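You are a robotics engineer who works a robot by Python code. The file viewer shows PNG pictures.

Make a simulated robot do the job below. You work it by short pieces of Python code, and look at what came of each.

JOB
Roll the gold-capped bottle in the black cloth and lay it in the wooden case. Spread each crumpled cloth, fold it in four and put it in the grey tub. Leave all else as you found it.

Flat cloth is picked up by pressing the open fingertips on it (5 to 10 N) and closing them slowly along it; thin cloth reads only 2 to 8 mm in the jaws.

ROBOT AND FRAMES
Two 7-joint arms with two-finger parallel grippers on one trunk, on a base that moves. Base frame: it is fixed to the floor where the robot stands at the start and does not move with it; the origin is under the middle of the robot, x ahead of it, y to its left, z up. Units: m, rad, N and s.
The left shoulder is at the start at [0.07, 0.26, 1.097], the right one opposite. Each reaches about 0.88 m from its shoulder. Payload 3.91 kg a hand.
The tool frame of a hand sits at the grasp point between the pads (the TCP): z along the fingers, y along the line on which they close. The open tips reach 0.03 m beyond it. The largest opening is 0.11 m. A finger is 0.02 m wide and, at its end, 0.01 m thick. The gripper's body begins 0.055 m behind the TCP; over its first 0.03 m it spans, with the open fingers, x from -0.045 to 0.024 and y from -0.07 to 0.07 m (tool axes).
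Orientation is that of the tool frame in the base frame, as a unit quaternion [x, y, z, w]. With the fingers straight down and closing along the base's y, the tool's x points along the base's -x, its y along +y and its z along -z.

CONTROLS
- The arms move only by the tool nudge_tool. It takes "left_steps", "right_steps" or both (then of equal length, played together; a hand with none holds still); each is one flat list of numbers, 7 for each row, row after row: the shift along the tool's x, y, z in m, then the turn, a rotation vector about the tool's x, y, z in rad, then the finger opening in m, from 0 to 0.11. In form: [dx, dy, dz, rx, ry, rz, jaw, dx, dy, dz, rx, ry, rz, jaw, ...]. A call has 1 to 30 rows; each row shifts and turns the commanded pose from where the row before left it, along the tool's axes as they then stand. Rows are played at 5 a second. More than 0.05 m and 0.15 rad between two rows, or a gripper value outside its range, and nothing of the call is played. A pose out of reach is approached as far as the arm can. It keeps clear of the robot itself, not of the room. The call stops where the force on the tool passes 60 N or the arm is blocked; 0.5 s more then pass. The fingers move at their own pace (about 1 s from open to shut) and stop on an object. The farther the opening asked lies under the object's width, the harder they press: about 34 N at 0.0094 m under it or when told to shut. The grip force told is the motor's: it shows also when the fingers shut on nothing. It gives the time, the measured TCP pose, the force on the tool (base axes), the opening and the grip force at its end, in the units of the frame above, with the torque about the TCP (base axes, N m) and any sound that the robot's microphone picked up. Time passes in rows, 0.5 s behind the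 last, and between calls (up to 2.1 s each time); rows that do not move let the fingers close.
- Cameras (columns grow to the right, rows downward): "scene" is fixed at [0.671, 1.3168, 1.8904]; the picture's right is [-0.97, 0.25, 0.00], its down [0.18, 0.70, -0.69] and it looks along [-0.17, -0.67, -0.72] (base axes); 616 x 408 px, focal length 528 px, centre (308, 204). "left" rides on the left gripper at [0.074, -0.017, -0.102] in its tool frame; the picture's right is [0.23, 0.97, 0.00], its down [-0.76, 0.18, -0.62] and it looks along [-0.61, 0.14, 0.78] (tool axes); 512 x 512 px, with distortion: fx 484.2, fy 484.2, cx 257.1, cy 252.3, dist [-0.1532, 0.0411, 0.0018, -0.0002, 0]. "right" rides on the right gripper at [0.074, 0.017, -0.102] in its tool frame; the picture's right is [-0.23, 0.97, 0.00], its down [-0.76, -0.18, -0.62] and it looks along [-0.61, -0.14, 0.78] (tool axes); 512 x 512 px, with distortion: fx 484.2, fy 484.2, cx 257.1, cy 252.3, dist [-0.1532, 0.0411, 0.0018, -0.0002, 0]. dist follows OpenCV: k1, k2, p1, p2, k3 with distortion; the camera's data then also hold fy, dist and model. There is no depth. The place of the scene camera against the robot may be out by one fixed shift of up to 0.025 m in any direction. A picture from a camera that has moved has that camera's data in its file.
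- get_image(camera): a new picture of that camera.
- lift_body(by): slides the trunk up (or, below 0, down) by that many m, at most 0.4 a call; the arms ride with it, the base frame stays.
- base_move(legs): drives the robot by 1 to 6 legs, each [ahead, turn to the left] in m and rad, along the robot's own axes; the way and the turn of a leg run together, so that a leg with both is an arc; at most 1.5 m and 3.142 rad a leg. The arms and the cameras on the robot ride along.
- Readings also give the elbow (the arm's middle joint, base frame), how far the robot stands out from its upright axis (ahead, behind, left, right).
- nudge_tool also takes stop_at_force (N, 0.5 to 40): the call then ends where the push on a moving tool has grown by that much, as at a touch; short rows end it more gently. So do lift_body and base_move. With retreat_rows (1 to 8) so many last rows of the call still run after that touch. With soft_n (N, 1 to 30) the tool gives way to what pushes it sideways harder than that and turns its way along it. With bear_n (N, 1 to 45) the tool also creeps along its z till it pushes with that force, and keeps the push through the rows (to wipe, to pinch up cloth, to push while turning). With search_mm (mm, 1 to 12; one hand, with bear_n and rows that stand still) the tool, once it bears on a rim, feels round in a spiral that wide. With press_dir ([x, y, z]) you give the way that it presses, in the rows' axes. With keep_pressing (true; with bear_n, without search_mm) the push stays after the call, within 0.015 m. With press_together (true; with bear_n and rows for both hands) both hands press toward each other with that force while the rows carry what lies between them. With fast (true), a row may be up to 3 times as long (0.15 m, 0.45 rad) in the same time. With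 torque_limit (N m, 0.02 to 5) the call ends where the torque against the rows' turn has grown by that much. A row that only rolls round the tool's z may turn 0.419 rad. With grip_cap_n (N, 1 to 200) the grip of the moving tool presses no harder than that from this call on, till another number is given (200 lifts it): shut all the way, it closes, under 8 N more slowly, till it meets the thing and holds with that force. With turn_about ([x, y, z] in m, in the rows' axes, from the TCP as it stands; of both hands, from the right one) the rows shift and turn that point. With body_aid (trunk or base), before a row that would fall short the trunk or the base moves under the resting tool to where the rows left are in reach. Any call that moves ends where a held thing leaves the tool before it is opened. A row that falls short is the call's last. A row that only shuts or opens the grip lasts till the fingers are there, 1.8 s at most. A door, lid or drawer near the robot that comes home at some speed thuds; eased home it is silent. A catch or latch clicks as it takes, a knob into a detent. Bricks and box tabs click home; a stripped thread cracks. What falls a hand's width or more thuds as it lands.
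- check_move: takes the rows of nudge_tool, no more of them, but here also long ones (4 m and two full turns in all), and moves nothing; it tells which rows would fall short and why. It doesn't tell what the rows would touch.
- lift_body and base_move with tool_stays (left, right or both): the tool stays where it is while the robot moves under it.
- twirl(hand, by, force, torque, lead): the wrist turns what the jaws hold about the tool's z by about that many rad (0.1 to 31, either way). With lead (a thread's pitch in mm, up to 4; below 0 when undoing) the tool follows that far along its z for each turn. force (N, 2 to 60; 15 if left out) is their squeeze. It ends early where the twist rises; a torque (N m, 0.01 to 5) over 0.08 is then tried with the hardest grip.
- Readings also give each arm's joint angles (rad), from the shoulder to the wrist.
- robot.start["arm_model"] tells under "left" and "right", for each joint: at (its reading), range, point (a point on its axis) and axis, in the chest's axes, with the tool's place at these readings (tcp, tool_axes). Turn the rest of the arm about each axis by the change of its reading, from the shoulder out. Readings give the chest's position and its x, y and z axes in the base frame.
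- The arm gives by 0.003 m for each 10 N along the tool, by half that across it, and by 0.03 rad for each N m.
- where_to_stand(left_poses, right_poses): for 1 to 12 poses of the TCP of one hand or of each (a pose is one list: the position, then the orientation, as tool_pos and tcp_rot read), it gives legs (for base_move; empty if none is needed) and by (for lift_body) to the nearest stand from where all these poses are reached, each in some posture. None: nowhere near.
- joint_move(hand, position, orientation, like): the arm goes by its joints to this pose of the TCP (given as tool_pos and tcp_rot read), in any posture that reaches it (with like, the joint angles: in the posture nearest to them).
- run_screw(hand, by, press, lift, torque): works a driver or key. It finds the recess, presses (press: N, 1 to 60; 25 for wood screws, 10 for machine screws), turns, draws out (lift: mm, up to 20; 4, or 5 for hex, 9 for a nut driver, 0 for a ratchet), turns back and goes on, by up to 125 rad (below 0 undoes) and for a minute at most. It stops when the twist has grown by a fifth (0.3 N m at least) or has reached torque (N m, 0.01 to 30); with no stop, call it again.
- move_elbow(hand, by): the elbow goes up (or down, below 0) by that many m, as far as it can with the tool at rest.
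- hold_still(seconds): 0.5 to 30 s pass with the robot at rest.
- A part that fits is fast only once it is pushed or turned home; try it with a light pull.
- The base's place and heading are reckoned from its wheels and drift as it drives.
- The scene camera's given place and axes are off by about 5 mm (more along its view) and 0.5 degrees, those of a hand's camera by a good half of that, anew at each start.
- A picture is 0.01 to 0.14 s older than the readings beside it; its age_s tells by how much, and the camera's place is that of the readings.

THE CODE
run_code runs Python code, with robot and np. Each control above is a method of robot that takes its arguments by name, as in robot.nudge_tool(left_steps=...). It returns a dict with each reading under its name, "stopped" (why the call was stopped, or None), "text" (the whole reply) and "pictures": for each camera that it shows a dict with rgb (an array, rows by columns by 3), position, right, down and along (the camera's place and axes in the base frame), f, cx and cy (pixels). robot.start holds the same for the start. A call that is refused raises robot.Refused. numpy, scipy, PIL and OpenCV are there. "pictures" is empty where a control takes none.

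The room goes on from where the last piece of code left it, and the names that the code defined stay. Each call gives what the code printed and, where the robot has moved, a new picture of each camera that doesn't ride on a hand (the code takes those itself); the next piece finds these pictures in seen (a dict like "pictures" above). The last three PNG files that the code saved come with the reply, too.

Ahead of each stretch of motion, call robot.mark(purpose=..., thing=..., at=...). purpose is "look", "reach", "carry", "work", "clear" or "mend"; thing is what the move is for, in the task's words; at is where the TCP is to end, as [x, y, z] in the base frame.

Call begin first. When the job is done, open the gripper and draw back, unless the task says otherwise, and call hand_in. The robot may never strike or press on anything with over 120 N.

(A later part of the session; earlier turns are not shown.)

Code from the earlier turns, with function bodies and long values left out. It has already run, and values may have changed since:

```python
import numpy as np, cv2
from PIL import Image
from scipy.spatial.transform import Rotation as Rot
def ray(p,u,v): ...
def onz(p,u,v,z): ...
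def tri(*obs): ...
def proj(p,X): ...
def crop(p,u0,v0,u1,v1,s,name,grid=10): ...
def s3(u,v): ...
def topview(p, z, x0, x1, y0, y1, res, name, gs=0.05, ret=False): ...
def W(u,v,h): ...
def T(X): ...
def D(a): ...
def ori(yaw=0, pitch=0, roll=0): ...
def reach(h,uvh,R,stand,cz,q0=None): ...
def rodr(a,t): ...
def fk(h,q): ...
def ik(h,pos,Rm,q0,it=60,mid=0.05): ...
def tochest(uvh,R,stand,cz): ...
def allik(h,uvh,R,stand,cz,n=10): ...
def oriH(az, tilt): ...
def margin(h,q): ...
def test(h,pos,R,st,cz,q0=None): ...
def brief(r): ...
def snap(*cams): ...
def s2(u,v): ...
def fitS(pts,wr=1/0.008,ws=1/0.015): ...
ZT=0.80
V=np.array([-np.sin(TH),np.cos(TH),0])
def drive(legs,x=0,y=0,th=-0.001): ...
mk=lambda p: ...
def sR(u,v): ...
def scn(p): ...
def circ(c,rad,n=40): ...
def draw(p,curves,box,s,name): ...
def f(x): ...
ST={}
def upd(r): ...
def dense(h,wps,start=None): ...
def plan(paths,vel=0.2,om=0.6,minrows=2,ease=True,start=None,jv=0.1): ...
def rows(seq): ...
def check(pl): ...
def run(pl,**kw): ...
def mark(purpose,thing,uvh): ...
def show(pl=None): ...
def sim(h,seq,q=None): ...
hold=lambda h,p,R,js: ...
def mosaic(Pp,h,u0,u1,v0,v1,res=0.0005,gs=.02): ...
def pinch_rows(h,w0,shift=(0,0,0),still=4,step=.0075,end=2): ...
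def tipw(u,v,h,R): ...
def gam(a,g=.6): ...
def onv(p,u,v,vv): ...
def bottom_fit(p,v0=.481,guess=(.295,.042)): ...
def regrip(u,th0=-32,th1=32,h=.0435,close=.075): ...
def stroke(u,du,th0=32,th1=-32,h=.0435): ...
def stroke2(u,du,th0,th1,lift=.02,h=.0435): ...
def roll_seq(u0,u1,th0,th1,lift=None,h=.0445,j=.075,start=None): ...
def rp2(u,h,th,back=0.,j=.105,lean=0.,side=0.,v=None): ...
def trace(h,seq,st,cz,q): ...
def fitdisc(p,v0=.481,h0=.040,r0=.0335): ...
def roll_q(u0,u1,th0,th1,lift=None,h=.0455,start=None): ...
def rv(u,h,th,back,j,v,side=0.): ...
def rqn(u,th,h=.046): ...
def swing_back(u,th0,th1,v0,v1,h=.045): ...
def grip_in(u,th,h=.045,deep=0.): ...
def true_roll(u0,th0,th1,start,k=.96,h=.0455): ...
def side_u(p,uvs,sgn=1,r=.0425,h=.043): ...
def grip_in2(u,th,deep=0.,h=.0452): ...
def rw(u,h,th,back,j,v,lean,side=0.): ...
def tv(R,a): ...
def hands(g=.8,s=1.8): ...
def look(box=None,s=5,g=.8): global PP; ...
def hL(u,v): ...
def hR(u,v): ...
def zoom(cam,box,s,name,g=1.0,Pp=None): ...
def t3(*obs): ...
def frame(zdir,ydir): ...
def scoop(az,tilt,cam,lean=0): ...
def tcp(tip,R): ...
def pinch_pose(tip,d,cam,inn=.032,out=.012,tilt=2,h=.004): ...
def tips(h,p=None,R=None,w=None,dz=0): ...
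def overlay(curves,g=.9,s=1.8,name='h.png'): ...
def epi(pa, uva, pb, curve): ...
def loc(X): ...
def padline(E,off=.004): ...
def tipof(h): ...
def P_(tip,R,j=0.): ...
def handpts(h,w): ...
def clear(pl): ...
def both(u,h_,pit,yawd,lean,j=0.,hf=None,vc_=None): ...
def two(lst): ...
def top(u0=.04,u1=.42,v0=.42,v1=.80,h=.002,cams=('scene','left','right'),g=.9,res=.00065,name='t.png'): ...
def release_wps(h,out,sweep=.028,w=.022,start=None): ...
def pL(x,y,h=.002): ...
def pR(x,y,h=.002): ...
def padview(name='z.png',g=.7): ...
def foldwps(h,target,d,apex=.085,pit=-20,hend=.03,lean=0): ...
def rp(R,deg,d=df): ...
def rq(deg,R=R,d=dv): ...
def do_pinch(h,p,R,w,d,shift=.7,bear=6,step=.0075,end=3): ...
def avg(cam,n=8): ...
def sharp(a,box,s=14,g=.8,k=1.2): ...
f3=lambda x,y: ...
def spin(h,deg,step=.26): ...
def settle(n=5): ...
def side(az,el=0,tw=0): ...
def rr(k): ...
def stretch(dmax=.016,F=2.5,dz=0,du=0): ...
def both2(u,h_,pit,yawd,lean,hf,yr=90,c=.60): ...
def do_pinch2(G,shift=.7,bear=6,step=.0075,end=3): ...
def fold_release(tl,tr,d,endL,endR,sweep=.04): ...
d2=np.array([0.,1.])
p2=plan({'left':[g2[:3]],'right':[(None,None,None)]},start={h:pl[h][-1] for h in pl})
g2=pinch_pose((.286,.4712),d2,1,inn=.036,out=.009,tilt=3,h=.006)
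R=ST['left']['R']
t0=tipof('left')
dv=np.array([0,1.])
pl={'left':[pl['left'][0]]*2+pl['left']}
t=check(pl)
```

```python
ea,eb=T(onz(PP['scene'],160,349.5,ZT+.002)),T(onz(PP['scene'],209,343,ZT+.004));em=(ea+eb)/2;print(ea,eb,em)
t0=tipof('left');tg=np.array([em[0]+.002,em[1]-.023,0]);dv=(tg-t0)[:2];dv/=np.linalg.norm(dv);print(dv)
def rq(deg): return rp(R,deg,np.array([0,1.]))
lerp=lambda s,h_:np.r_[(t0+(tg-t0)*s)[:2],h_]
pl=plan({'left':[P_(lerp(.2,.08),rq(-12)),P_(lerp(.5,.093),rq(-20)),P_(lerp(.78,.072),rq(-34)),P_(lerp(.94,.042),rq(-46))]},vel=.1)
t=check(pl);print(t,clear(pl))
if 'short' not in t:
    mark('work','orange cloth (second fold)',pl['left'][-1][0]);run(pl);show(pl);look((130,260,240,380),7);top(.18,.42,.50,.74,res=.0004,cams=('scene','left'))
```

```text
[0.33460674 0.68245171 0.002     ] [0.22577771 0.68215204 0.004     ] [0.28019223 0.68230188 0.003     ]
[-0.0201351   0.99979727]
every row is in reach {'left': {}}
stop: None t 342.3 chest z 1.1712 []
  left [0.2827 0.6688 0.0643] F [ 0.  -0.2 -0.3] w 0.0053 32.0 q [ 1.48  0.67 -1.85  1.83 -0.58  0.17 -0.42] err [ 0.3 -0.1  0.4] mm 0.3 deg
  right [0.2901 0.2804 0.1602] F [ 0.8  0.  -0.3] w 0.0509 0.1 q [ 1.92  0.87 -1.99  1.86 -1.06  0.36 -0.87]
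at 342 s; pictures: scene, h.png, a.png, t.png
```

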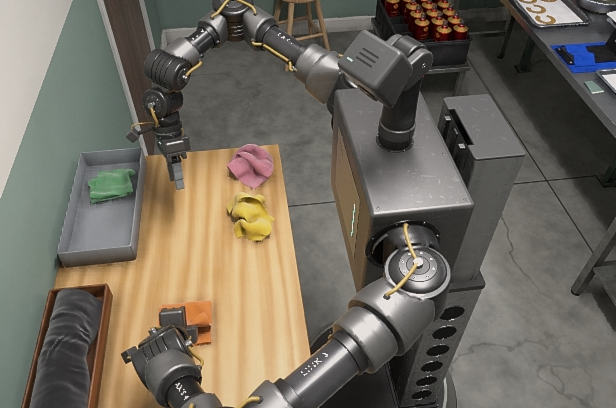

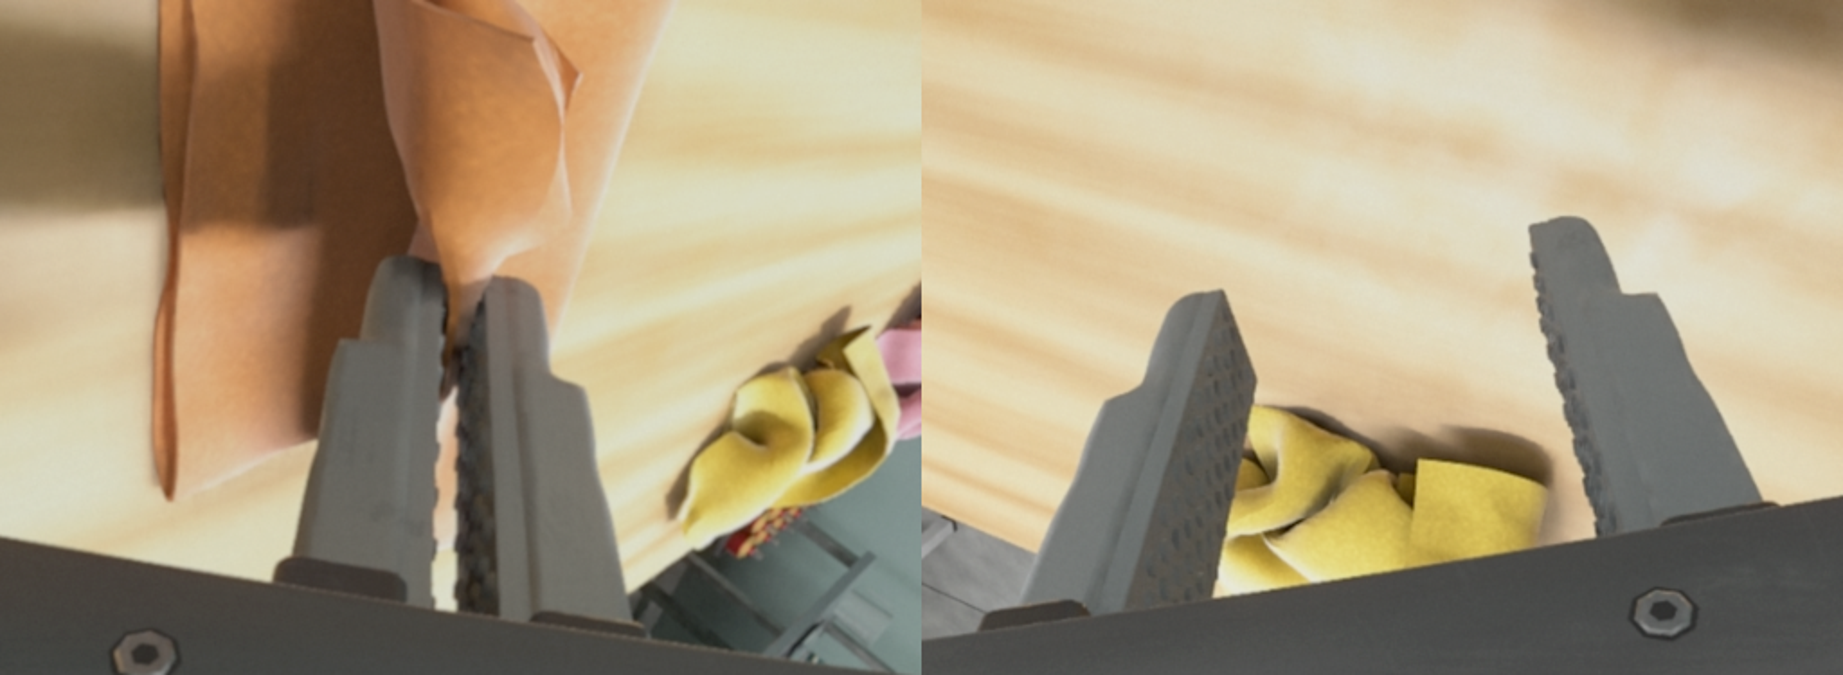

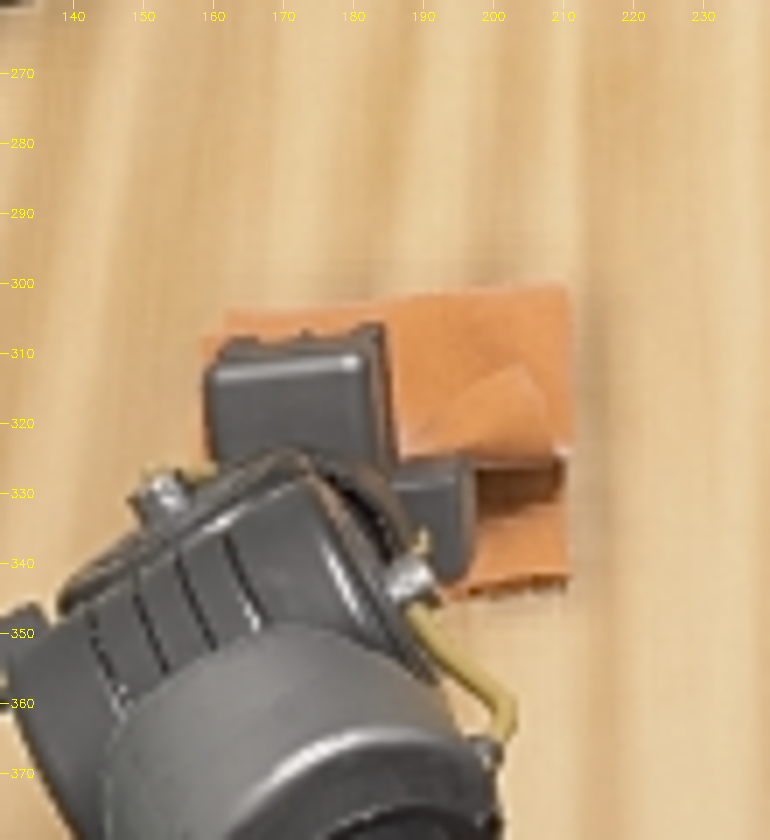

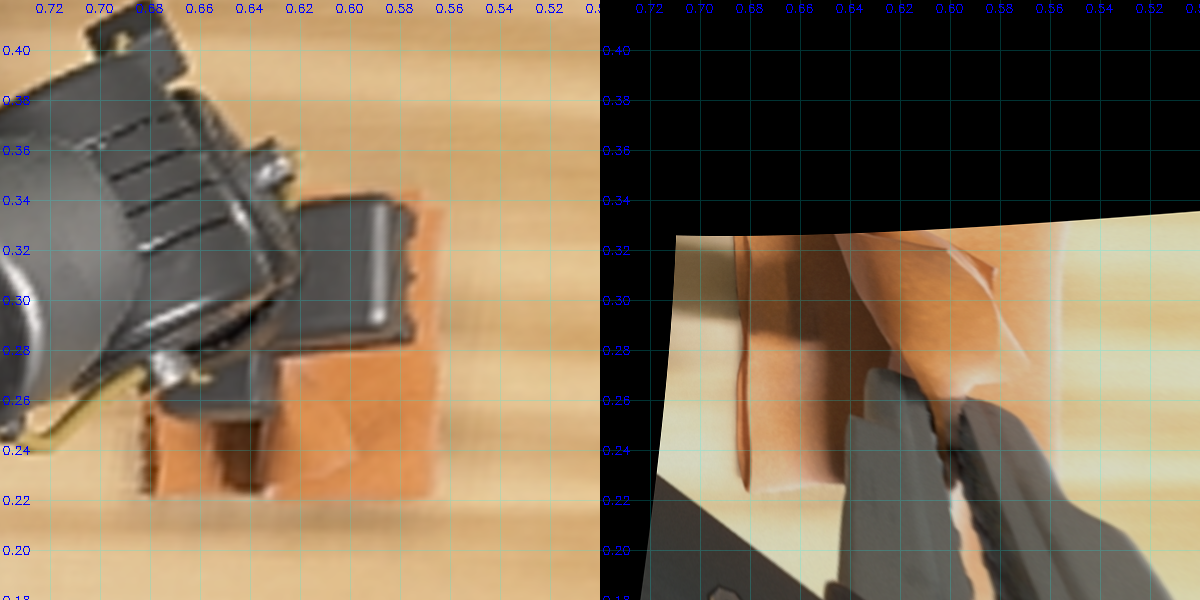

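```python
s0=pl['left'][-1];R2=rq(-55);x=.281;y=.659
pa=plan({'left':[P_((x,y,.023),R2)]},vel=.06,start={'left':s0})
pb=plan({'left':[P_((x,y+.004,.026),R2,.02)]},vel=.02,minrows=4,ease=False,start={'left':pa['left'][-1]})
pc=plan({'left':[P_((x,y+.027,.021),R2,.02),P_((x,y+.05,.027),rq(-50),.022),P_((x-.005,y+.085,.085),rq(-34),.03)]},vel=.08,start={'left':pb['left'][-1]})
al={'left':pa['left']+pb['left'][1:]+pc['left'][1:]};t=check(al);print(t,clear(al))
if 'short' not in t:
    mark('work','orange cloth (second fold)',pa['left'][-1][0]);run({'left':pa['left']+pb['left'][1:]});look()
```

```text
every row is in reach {'left': {'table': (0.018, 10)}}
at 344 s; pictures: scene, h.png
```

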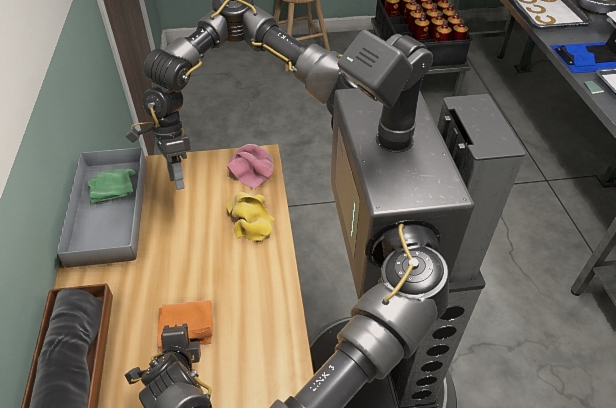

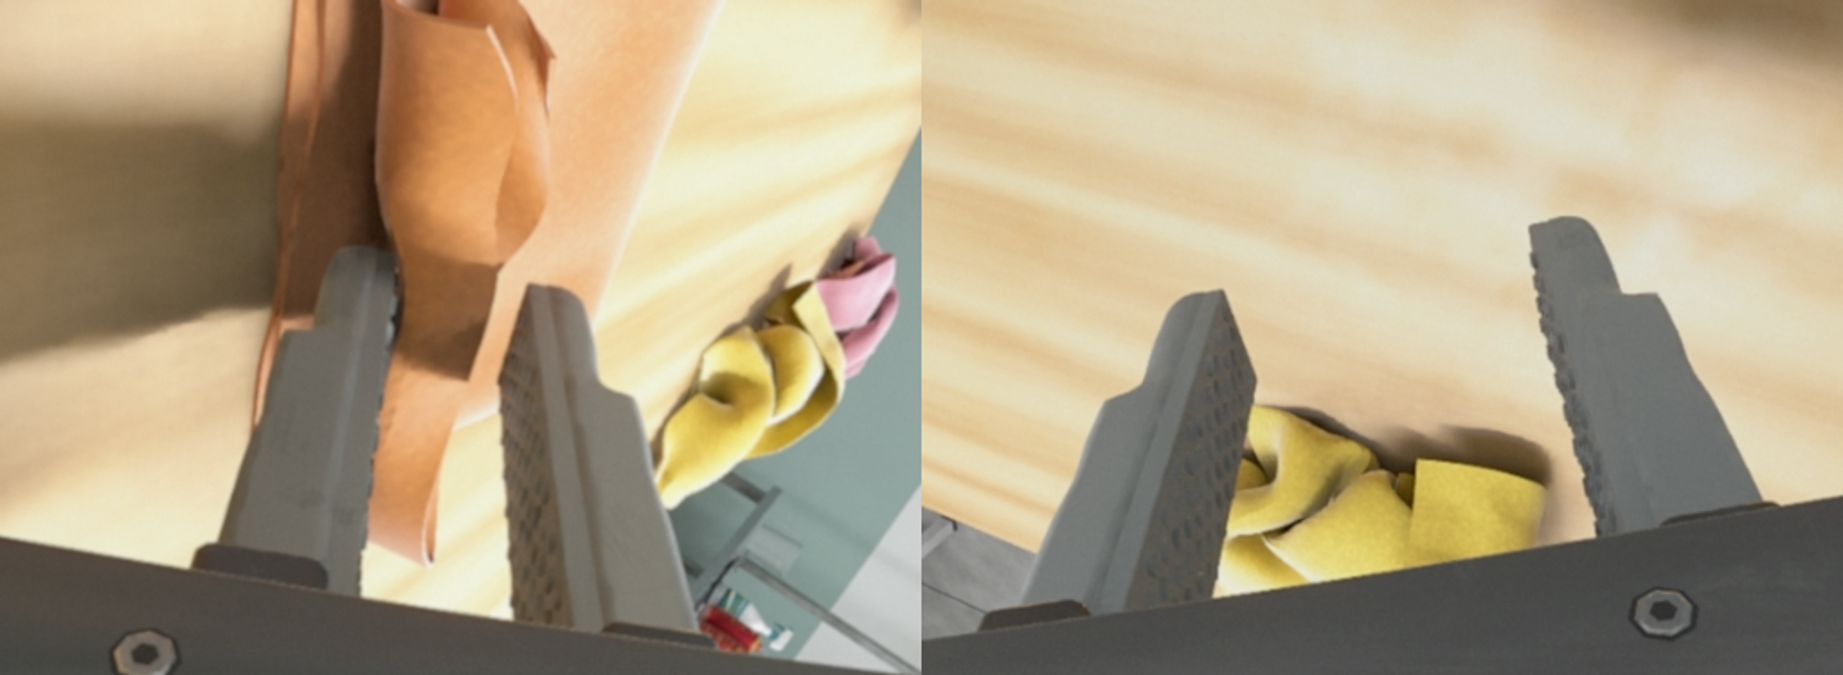

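```python
R3=rq(-24)
pc=plan({'left':[P_((x,y-.002,.024),rq(-40),.026),P_((x,y-.002,.016),R3,.026),P_((x,y+.03,.0145),R3,.022),P_((x,y+.052,.02),R3,.022),P_((x-.005,y+.085,.085),rq(-30),.03)]},vel=.08,start={'left':pb['left'][-1]})
t=check(pc);print(t,clear(pc))
if 'short' not in t:
    mark('work','orange cloth (second fold)',pc['left'][-1][0]);run(pc);show(pc);look((130,270,240,370),7);top(.18,.42,.50,.74,h=.008,res=.0004,cams=('scene','left'))
```

```text
every row is in reach {'left': {'table': (0.023, 0)}}
stop: None t 347.3 chest z 1.1741 []
  left [0.2758 0.7574 0.1121] F [ 0.2  0.2 -0.3] w 0.0293 0.0 q [ 1.73  0.75 -1.92  1.93 -0.87  0.2  -0.36] err [-0.2 -0.2  0.4] mm 0.3 deg
  right [0.29   0.2801 0.1601] F [ 0.7 -0.1  0.1] w 0.0509 0.1 q [ 1.92  0.87 -1.99  1.86 -1.06  0.36 -0.87]
at 347 s; pictures: scene, h.png, a.png, t.png
```

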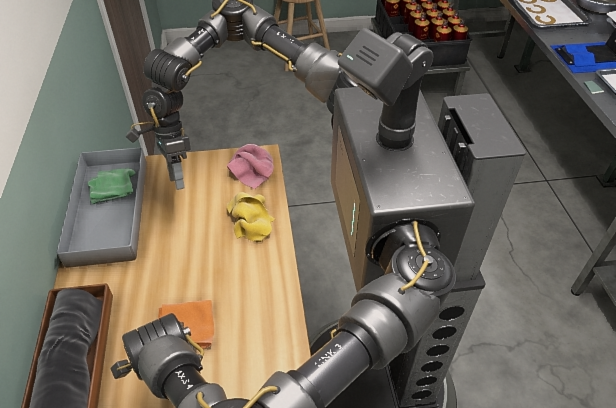

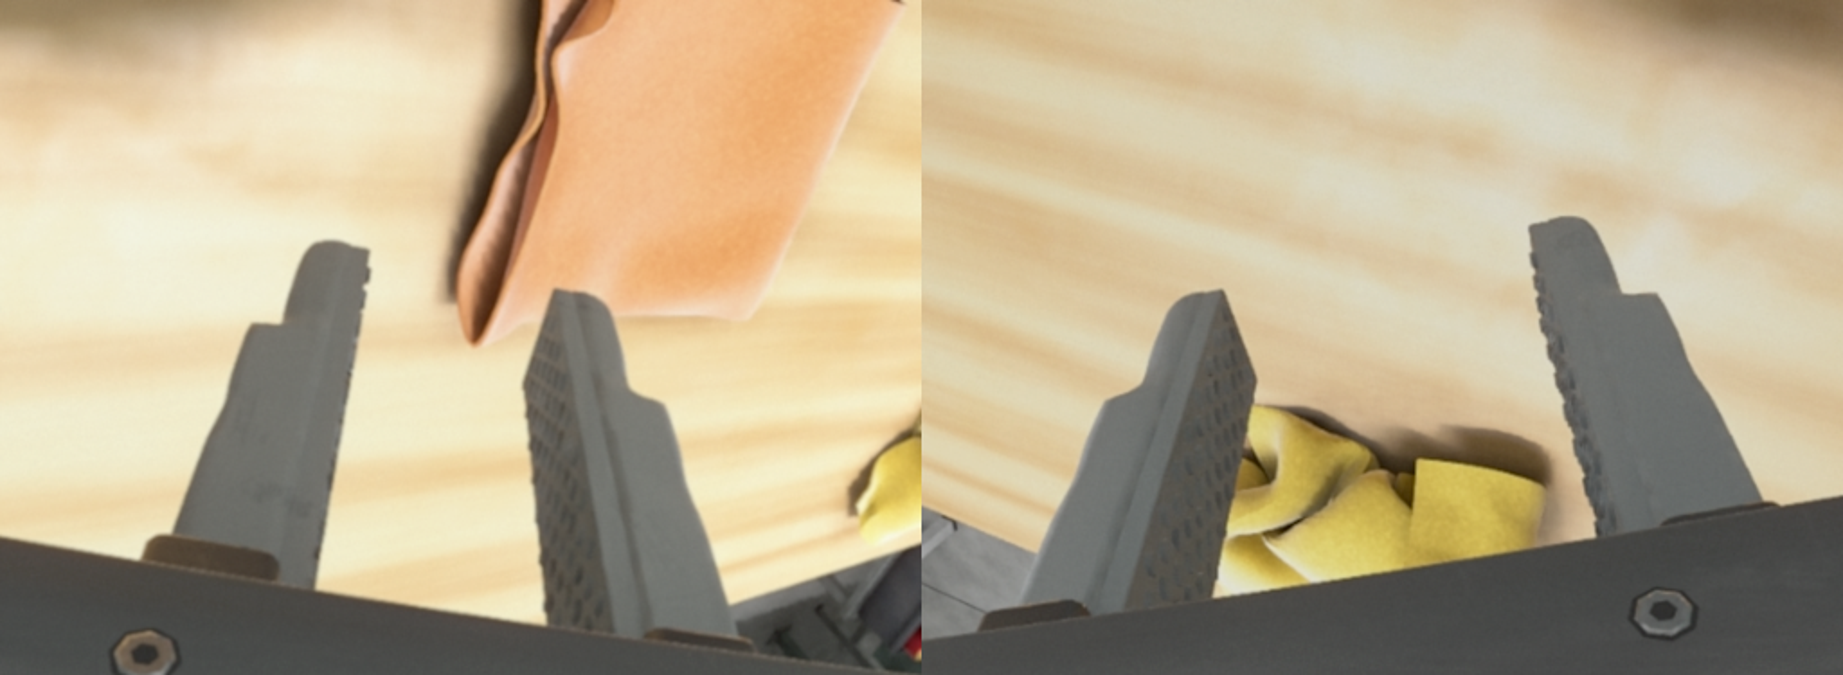

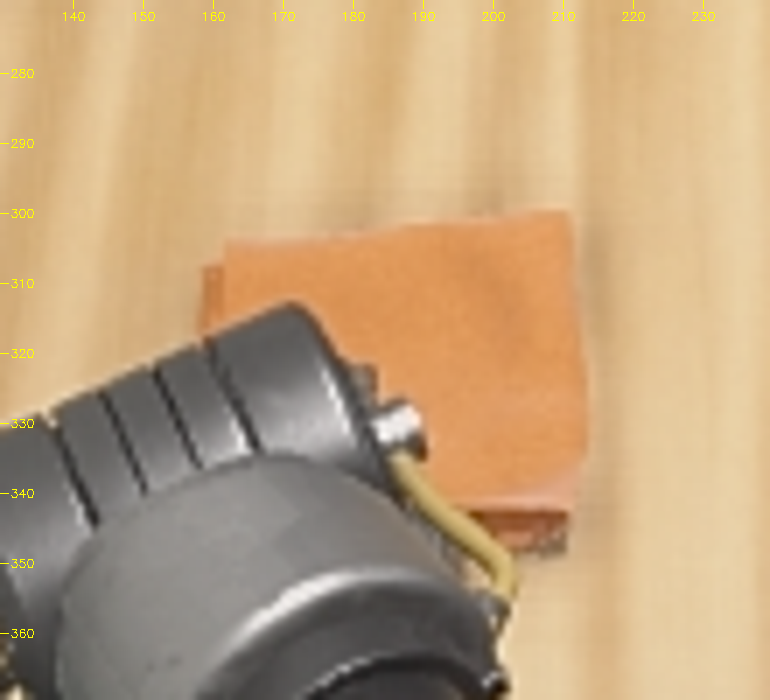

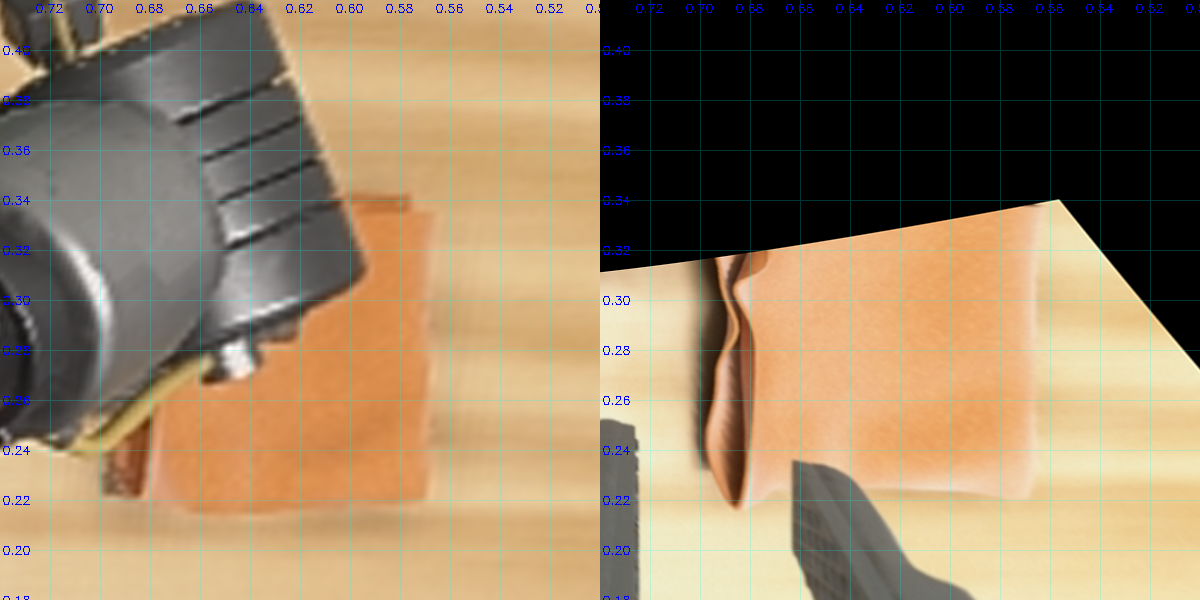

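```python
g3=pinch_pose((.279,.692),(0,-1),-1,inn=.046,out=.009,tilt=3,h=.008)
pl=plan({'right':[((.285,.50,.135),ori(188,0,10),.055),(g3[0]+[0,0,.055],g3[1],g3[2])],'left':[((.26,.83,.17),ori(-155,0,-38),.03),((.24,.86,.20),ori(-130,0,-45),.03)]},vel=.2)
p2=plan({'right':[g3[:3]],'left':[(None,None,None)]},start={h:pl[h][-1] for h in pl})
t=check({h:pl[h]+p2[h][1:] for h in pl});print(t,clear(pl))
if 'short' not in t:
    mark('reach','orange cloth (folded)',g3[0]+[0,0,.055]);run(pl);show(pl);look();top(.18,.42,.52,.76,h=.008,res=.0004);overlay(tips('right',g3[0],g3[1],g3[2]))
```

```text
every row is in reach {'right': {}, 'left': {}}
stop: None t 350.2 chest z 1.1671 []
  left [0.2404 0.8608 0.1986] F [0.4 0.2 0. ] w 0.0293 0.1 q [ 1.78  1.18 -1.75  1.97 -0.91  0.59  0.3 ] err [ 0.4  0.8 -1.4] mm 0.2 deg
  right [0.2789 0.6758 0.0927] F [ 0.4 -0.4  0.5] w 0.0539 0.0 q [ 1.76 -0.38 -1.97  1.11 -1.27  0.36 -0.06] err [-0.1  0.7 -0.3] mm 0.2 deg
at 350 s; pictures: scene, t.png, h.png
```

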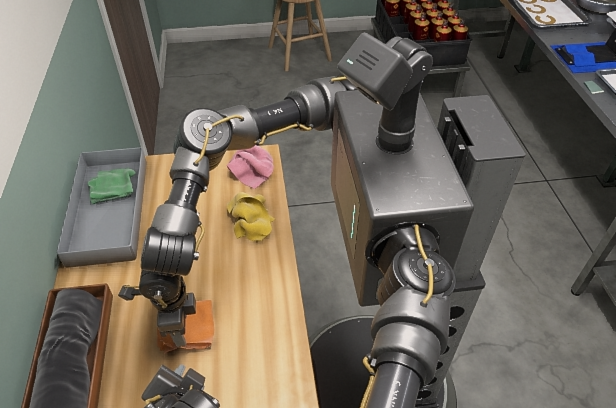

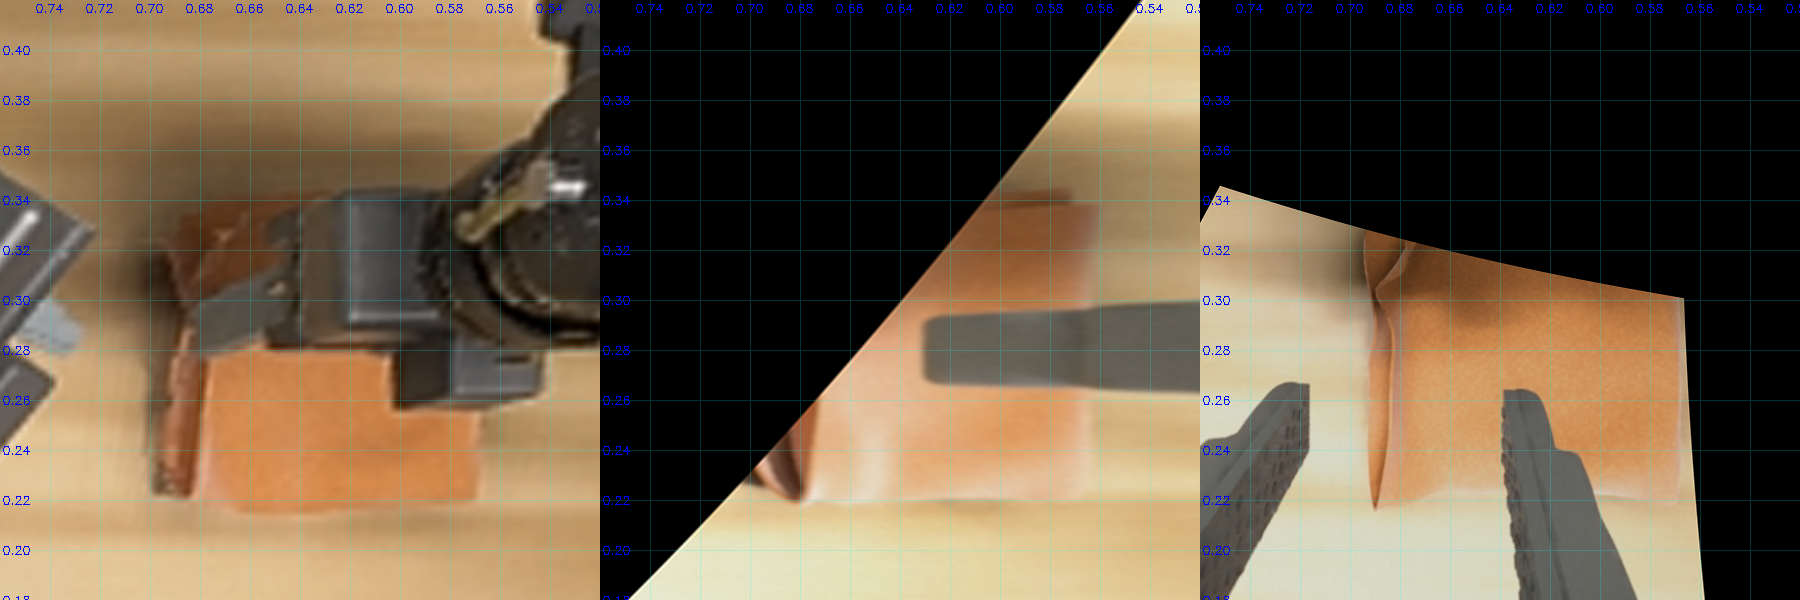

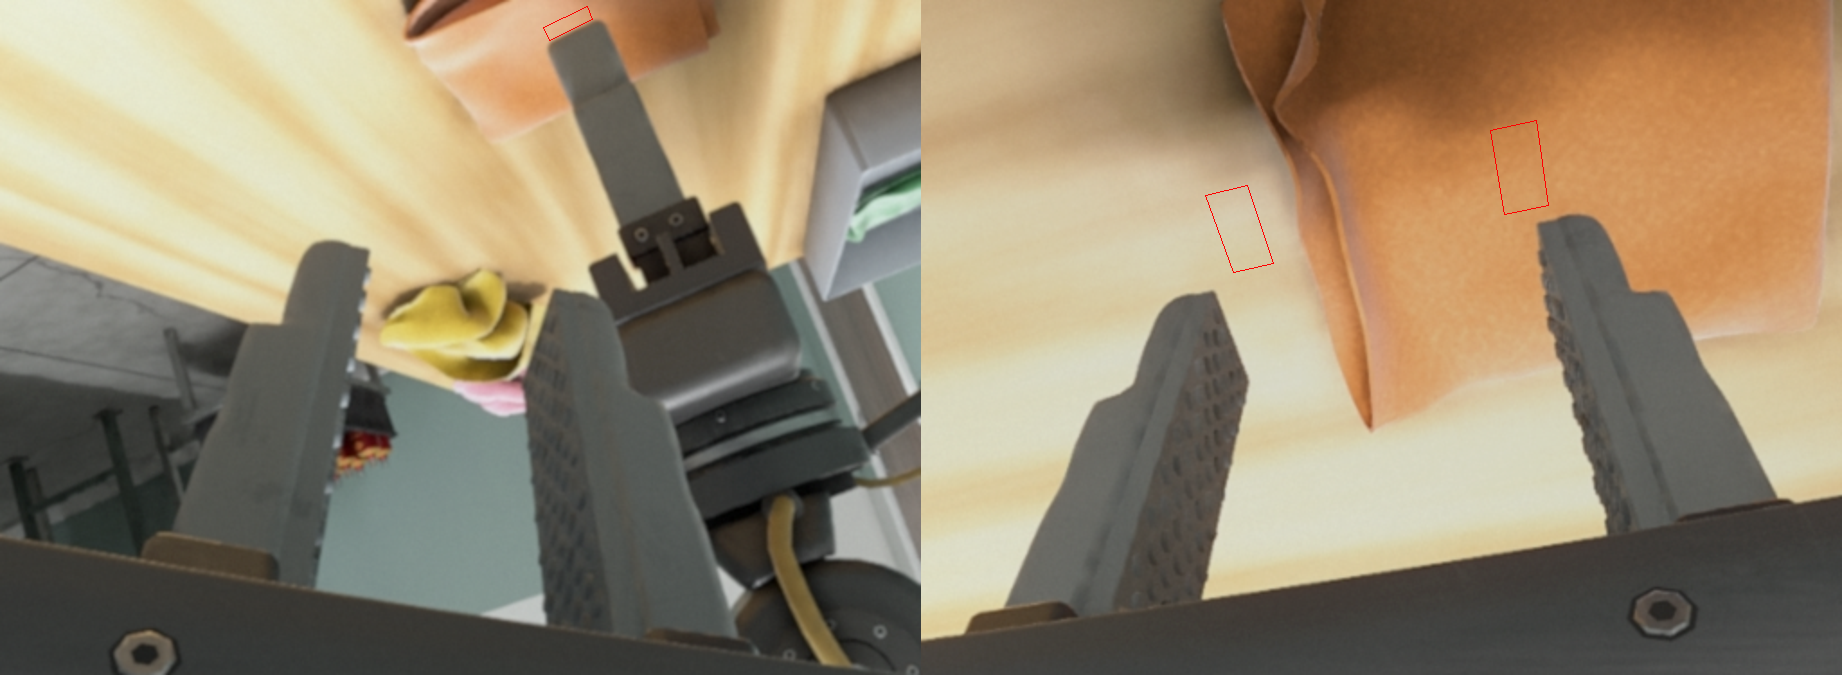

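```python
g3=pinch_pose((.283,.691),(0,-1),-1,inn=.047,out=.008,tilt=3,h=.007)
mark('reach','orange cloth (folded)',g3[0]);do_pinch('right',*g3);look();padview()
```

```text
stop: None t 354.6 chest z 1.1671 []
  left [0.2397 0.8607 0.199 ] F [ 0.3 -0.1 -0.2] w 0.0293 0.1 q [ 1.78  1.18 -1.75  1.97 -0.91  0.59  0.3 ] 
  right [0.2822 0.6542 0.0332] F [0.2 1.4 6. ] w 0.0078 27.2 q [ 1.65 -0.34 -2.03  1.14 -1.21  0.26 -0.06] err [-0.6  0.4 -4.8] mm 0.2 deg
[0.32, 1.42, 5.89]
at 355 s; pictures: scene, h.png, z.png
```

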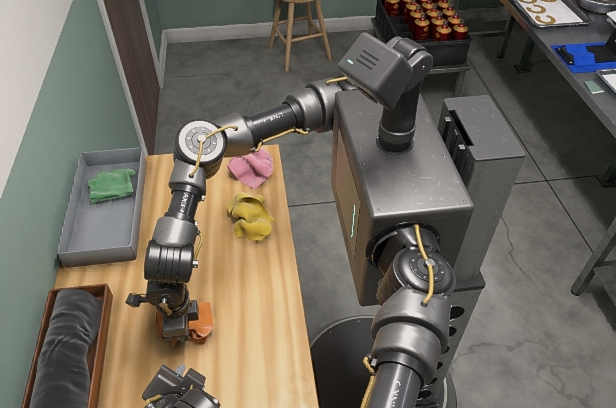

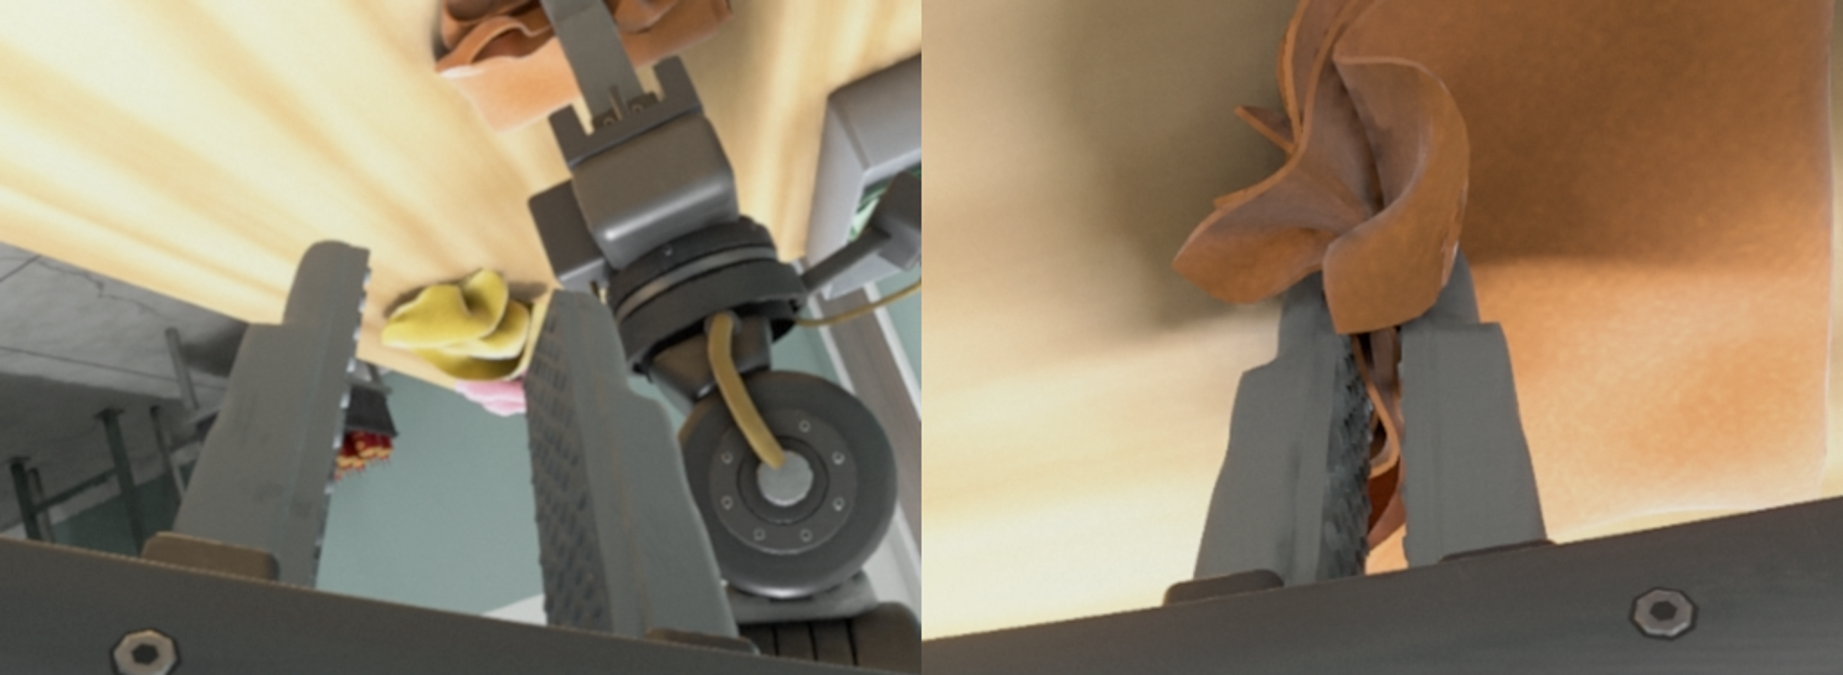

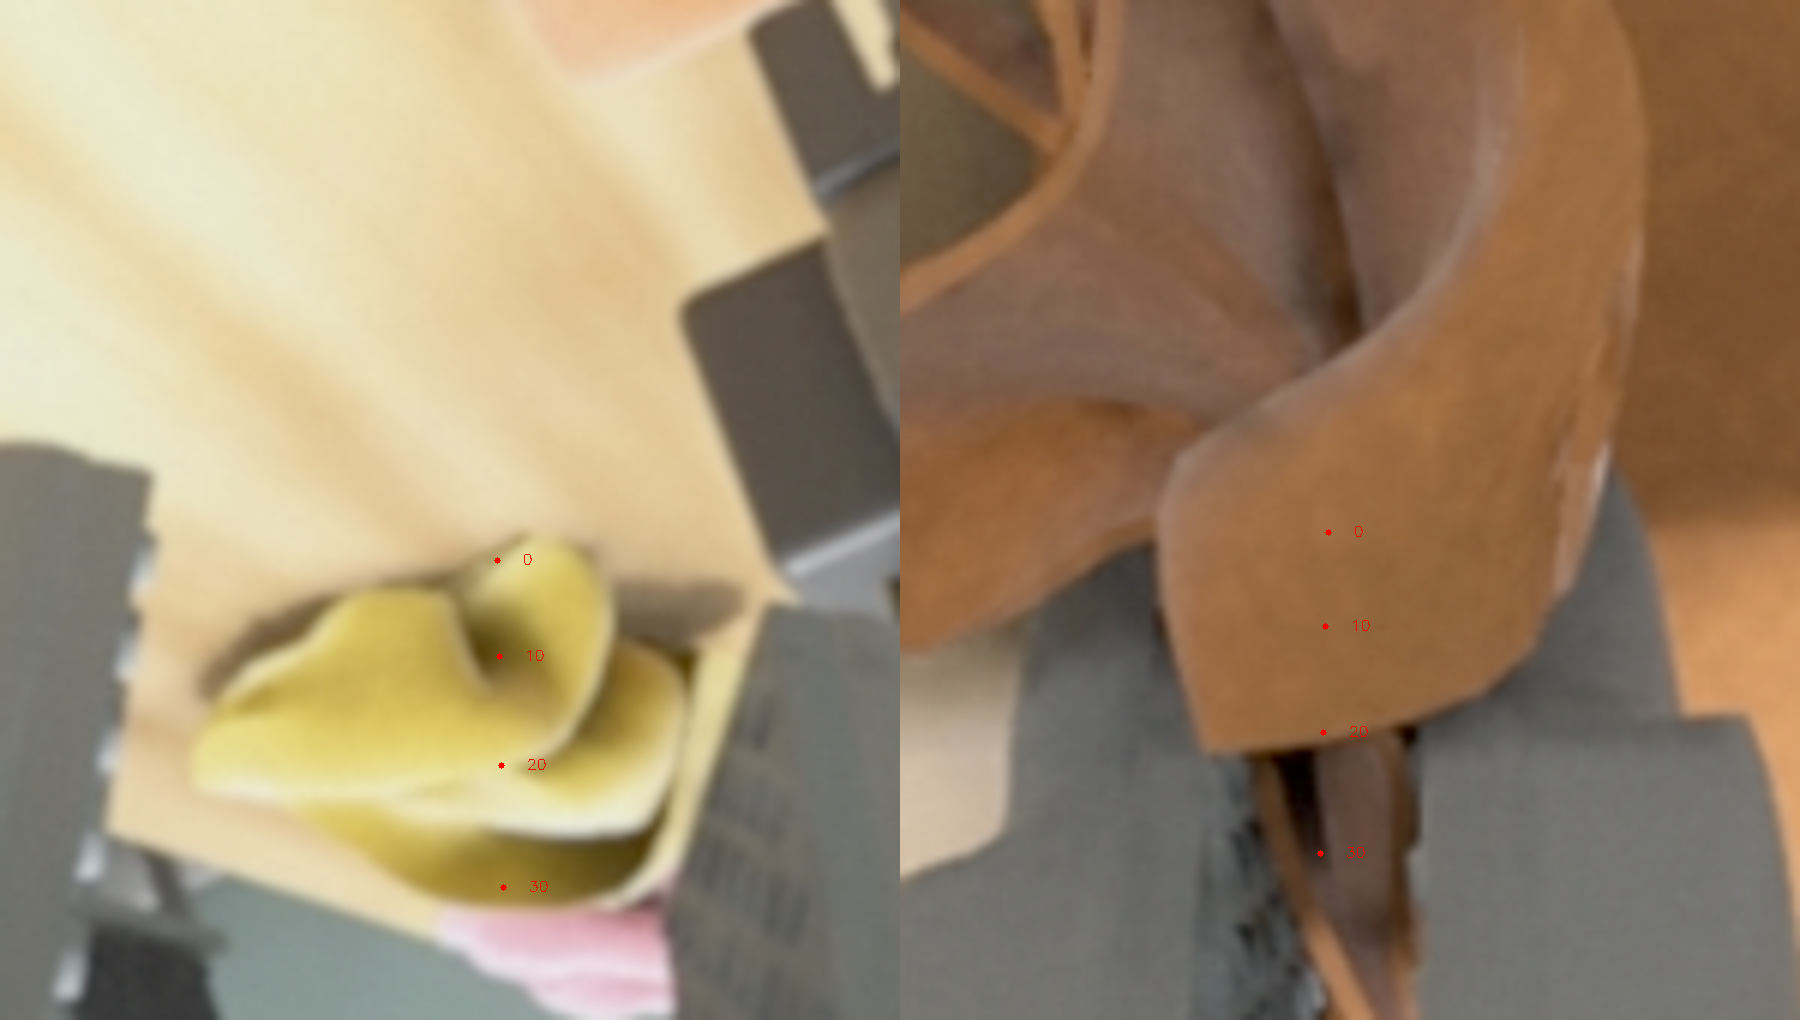

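```python
vt=.325
pl=plan({'right':[P_((.282,.648,.03),ori(181,0,0)),P_((.29,.62,.11),ori(192,3,5)),P_((.39,.50,.175),ori(228,12,8)),P_((.50,.38,.175),ori(258,20,3)),P_((.54,vt,.135),ori(270,24,0))]},vel=.19)
pl={'right':[pl['right'][0]]+pl['right']}
t=check(pl);print(t,clear(pl))
pa=plan({'right':[P_((.548,vt,.09),ori(270,26,0)),P_((.52,vt,.055),ori(270,25,0)),P_((.495,vt,.02),ori(270,22,0))]},vel=.09,start={'right':pl['right'][-1]})
print(check({'right':pl['right']+pa['right'][1:]}),clear(pa))
if 'short' not in t:
    mark('carry','orange cloth (folded)',pl['right'][-1][0]);run(pl);show(pl);look((30,140,170,280),6)
```

```text
every row is in reach {'right': {}}
every row is in reach {'right': {'tubF': (0.013, 9)}}
stop: None t 358.7 chest z 1.1669 []
  left [0.2403 0.8604 0.199 ] F [ 0.3  0.  -0.4] w 0.0293 0.0 q [ 1.78  1.18 -1.75  1.97 -0.91  0.59  0.3 ] 
  right [0.529  0.3238 0.1603] F [ 0.4 -0.3 -0.2] w 0.0064 22.2 q [ 1.86  0.28 -2.2   1.06 -0.92  0.19 -2.26] err [ 1.2 -1.2 -2.1] mm 0.2 deg
at 359 s; pictures: scene, h.png, a.png
```

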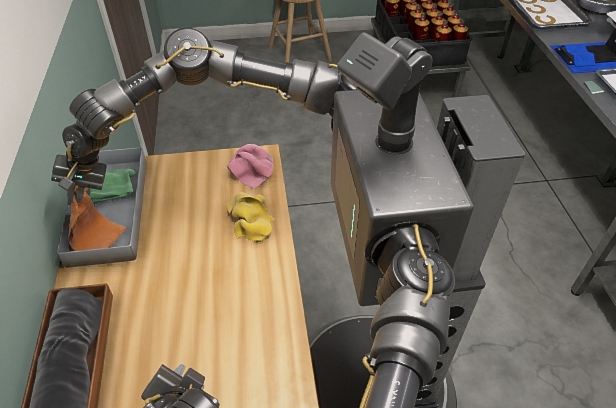

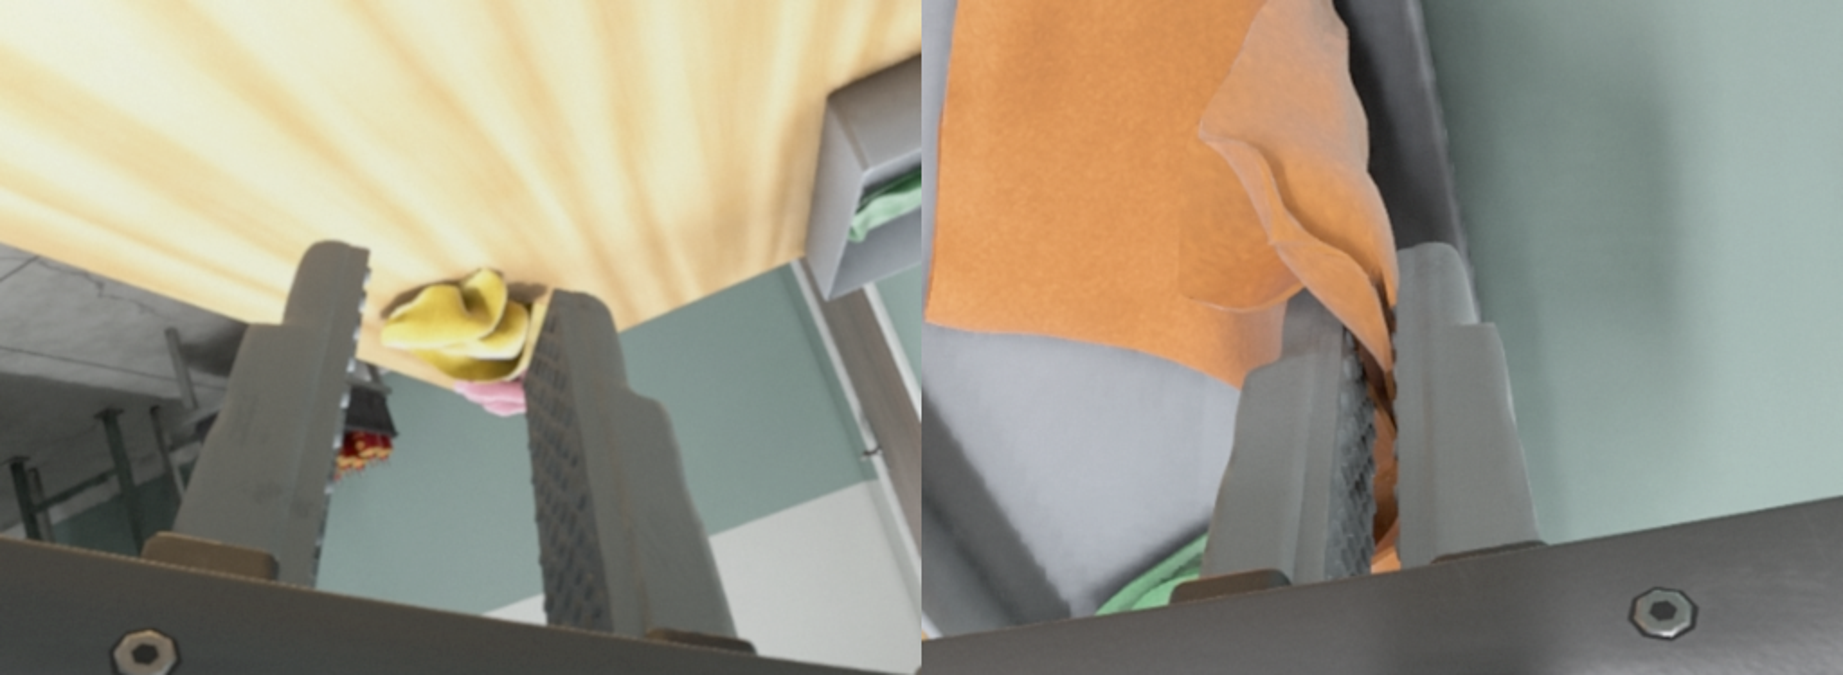

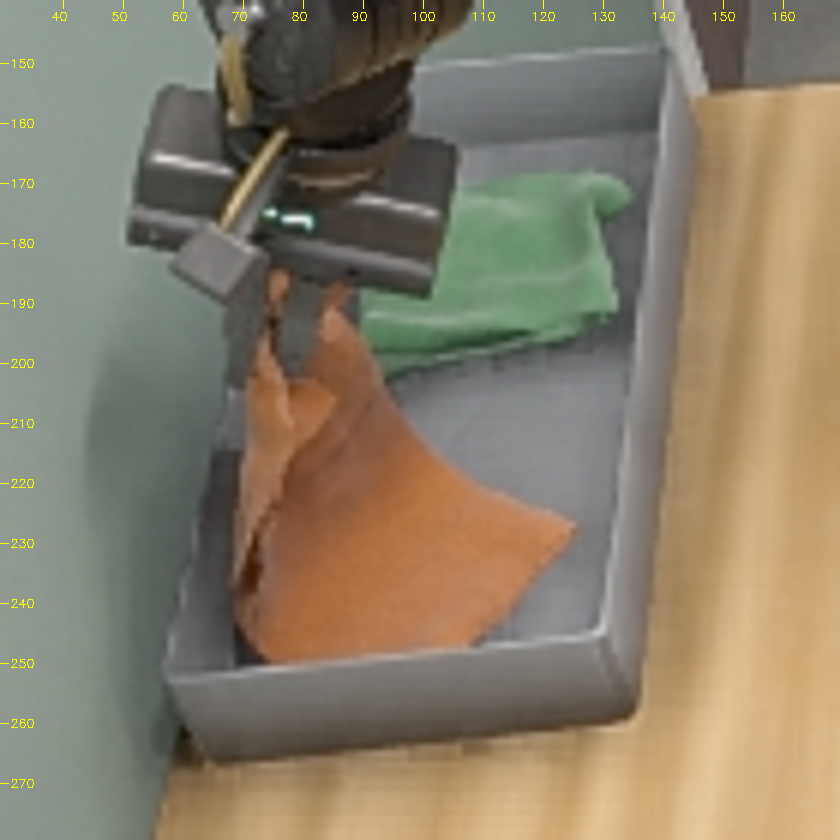

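```python
settle(3);top(.39,.62,.22,.45,h=.006,cams=('scene','right'),res=.0003,g=.85)
Image.fromarray(sharp(PP['right']['rgb'].astype(float),(0,0,340,340),3,1.1,.6)).save('b.png')
Image.fromarray(sharp(avg('scene',3)['rgb'],(55,175,140,262),13,.8,.8)).save('a.png')
```

```text
changed px 87962
changed px 0
at 359 s; pictures: t.png, b.png, a.png
```

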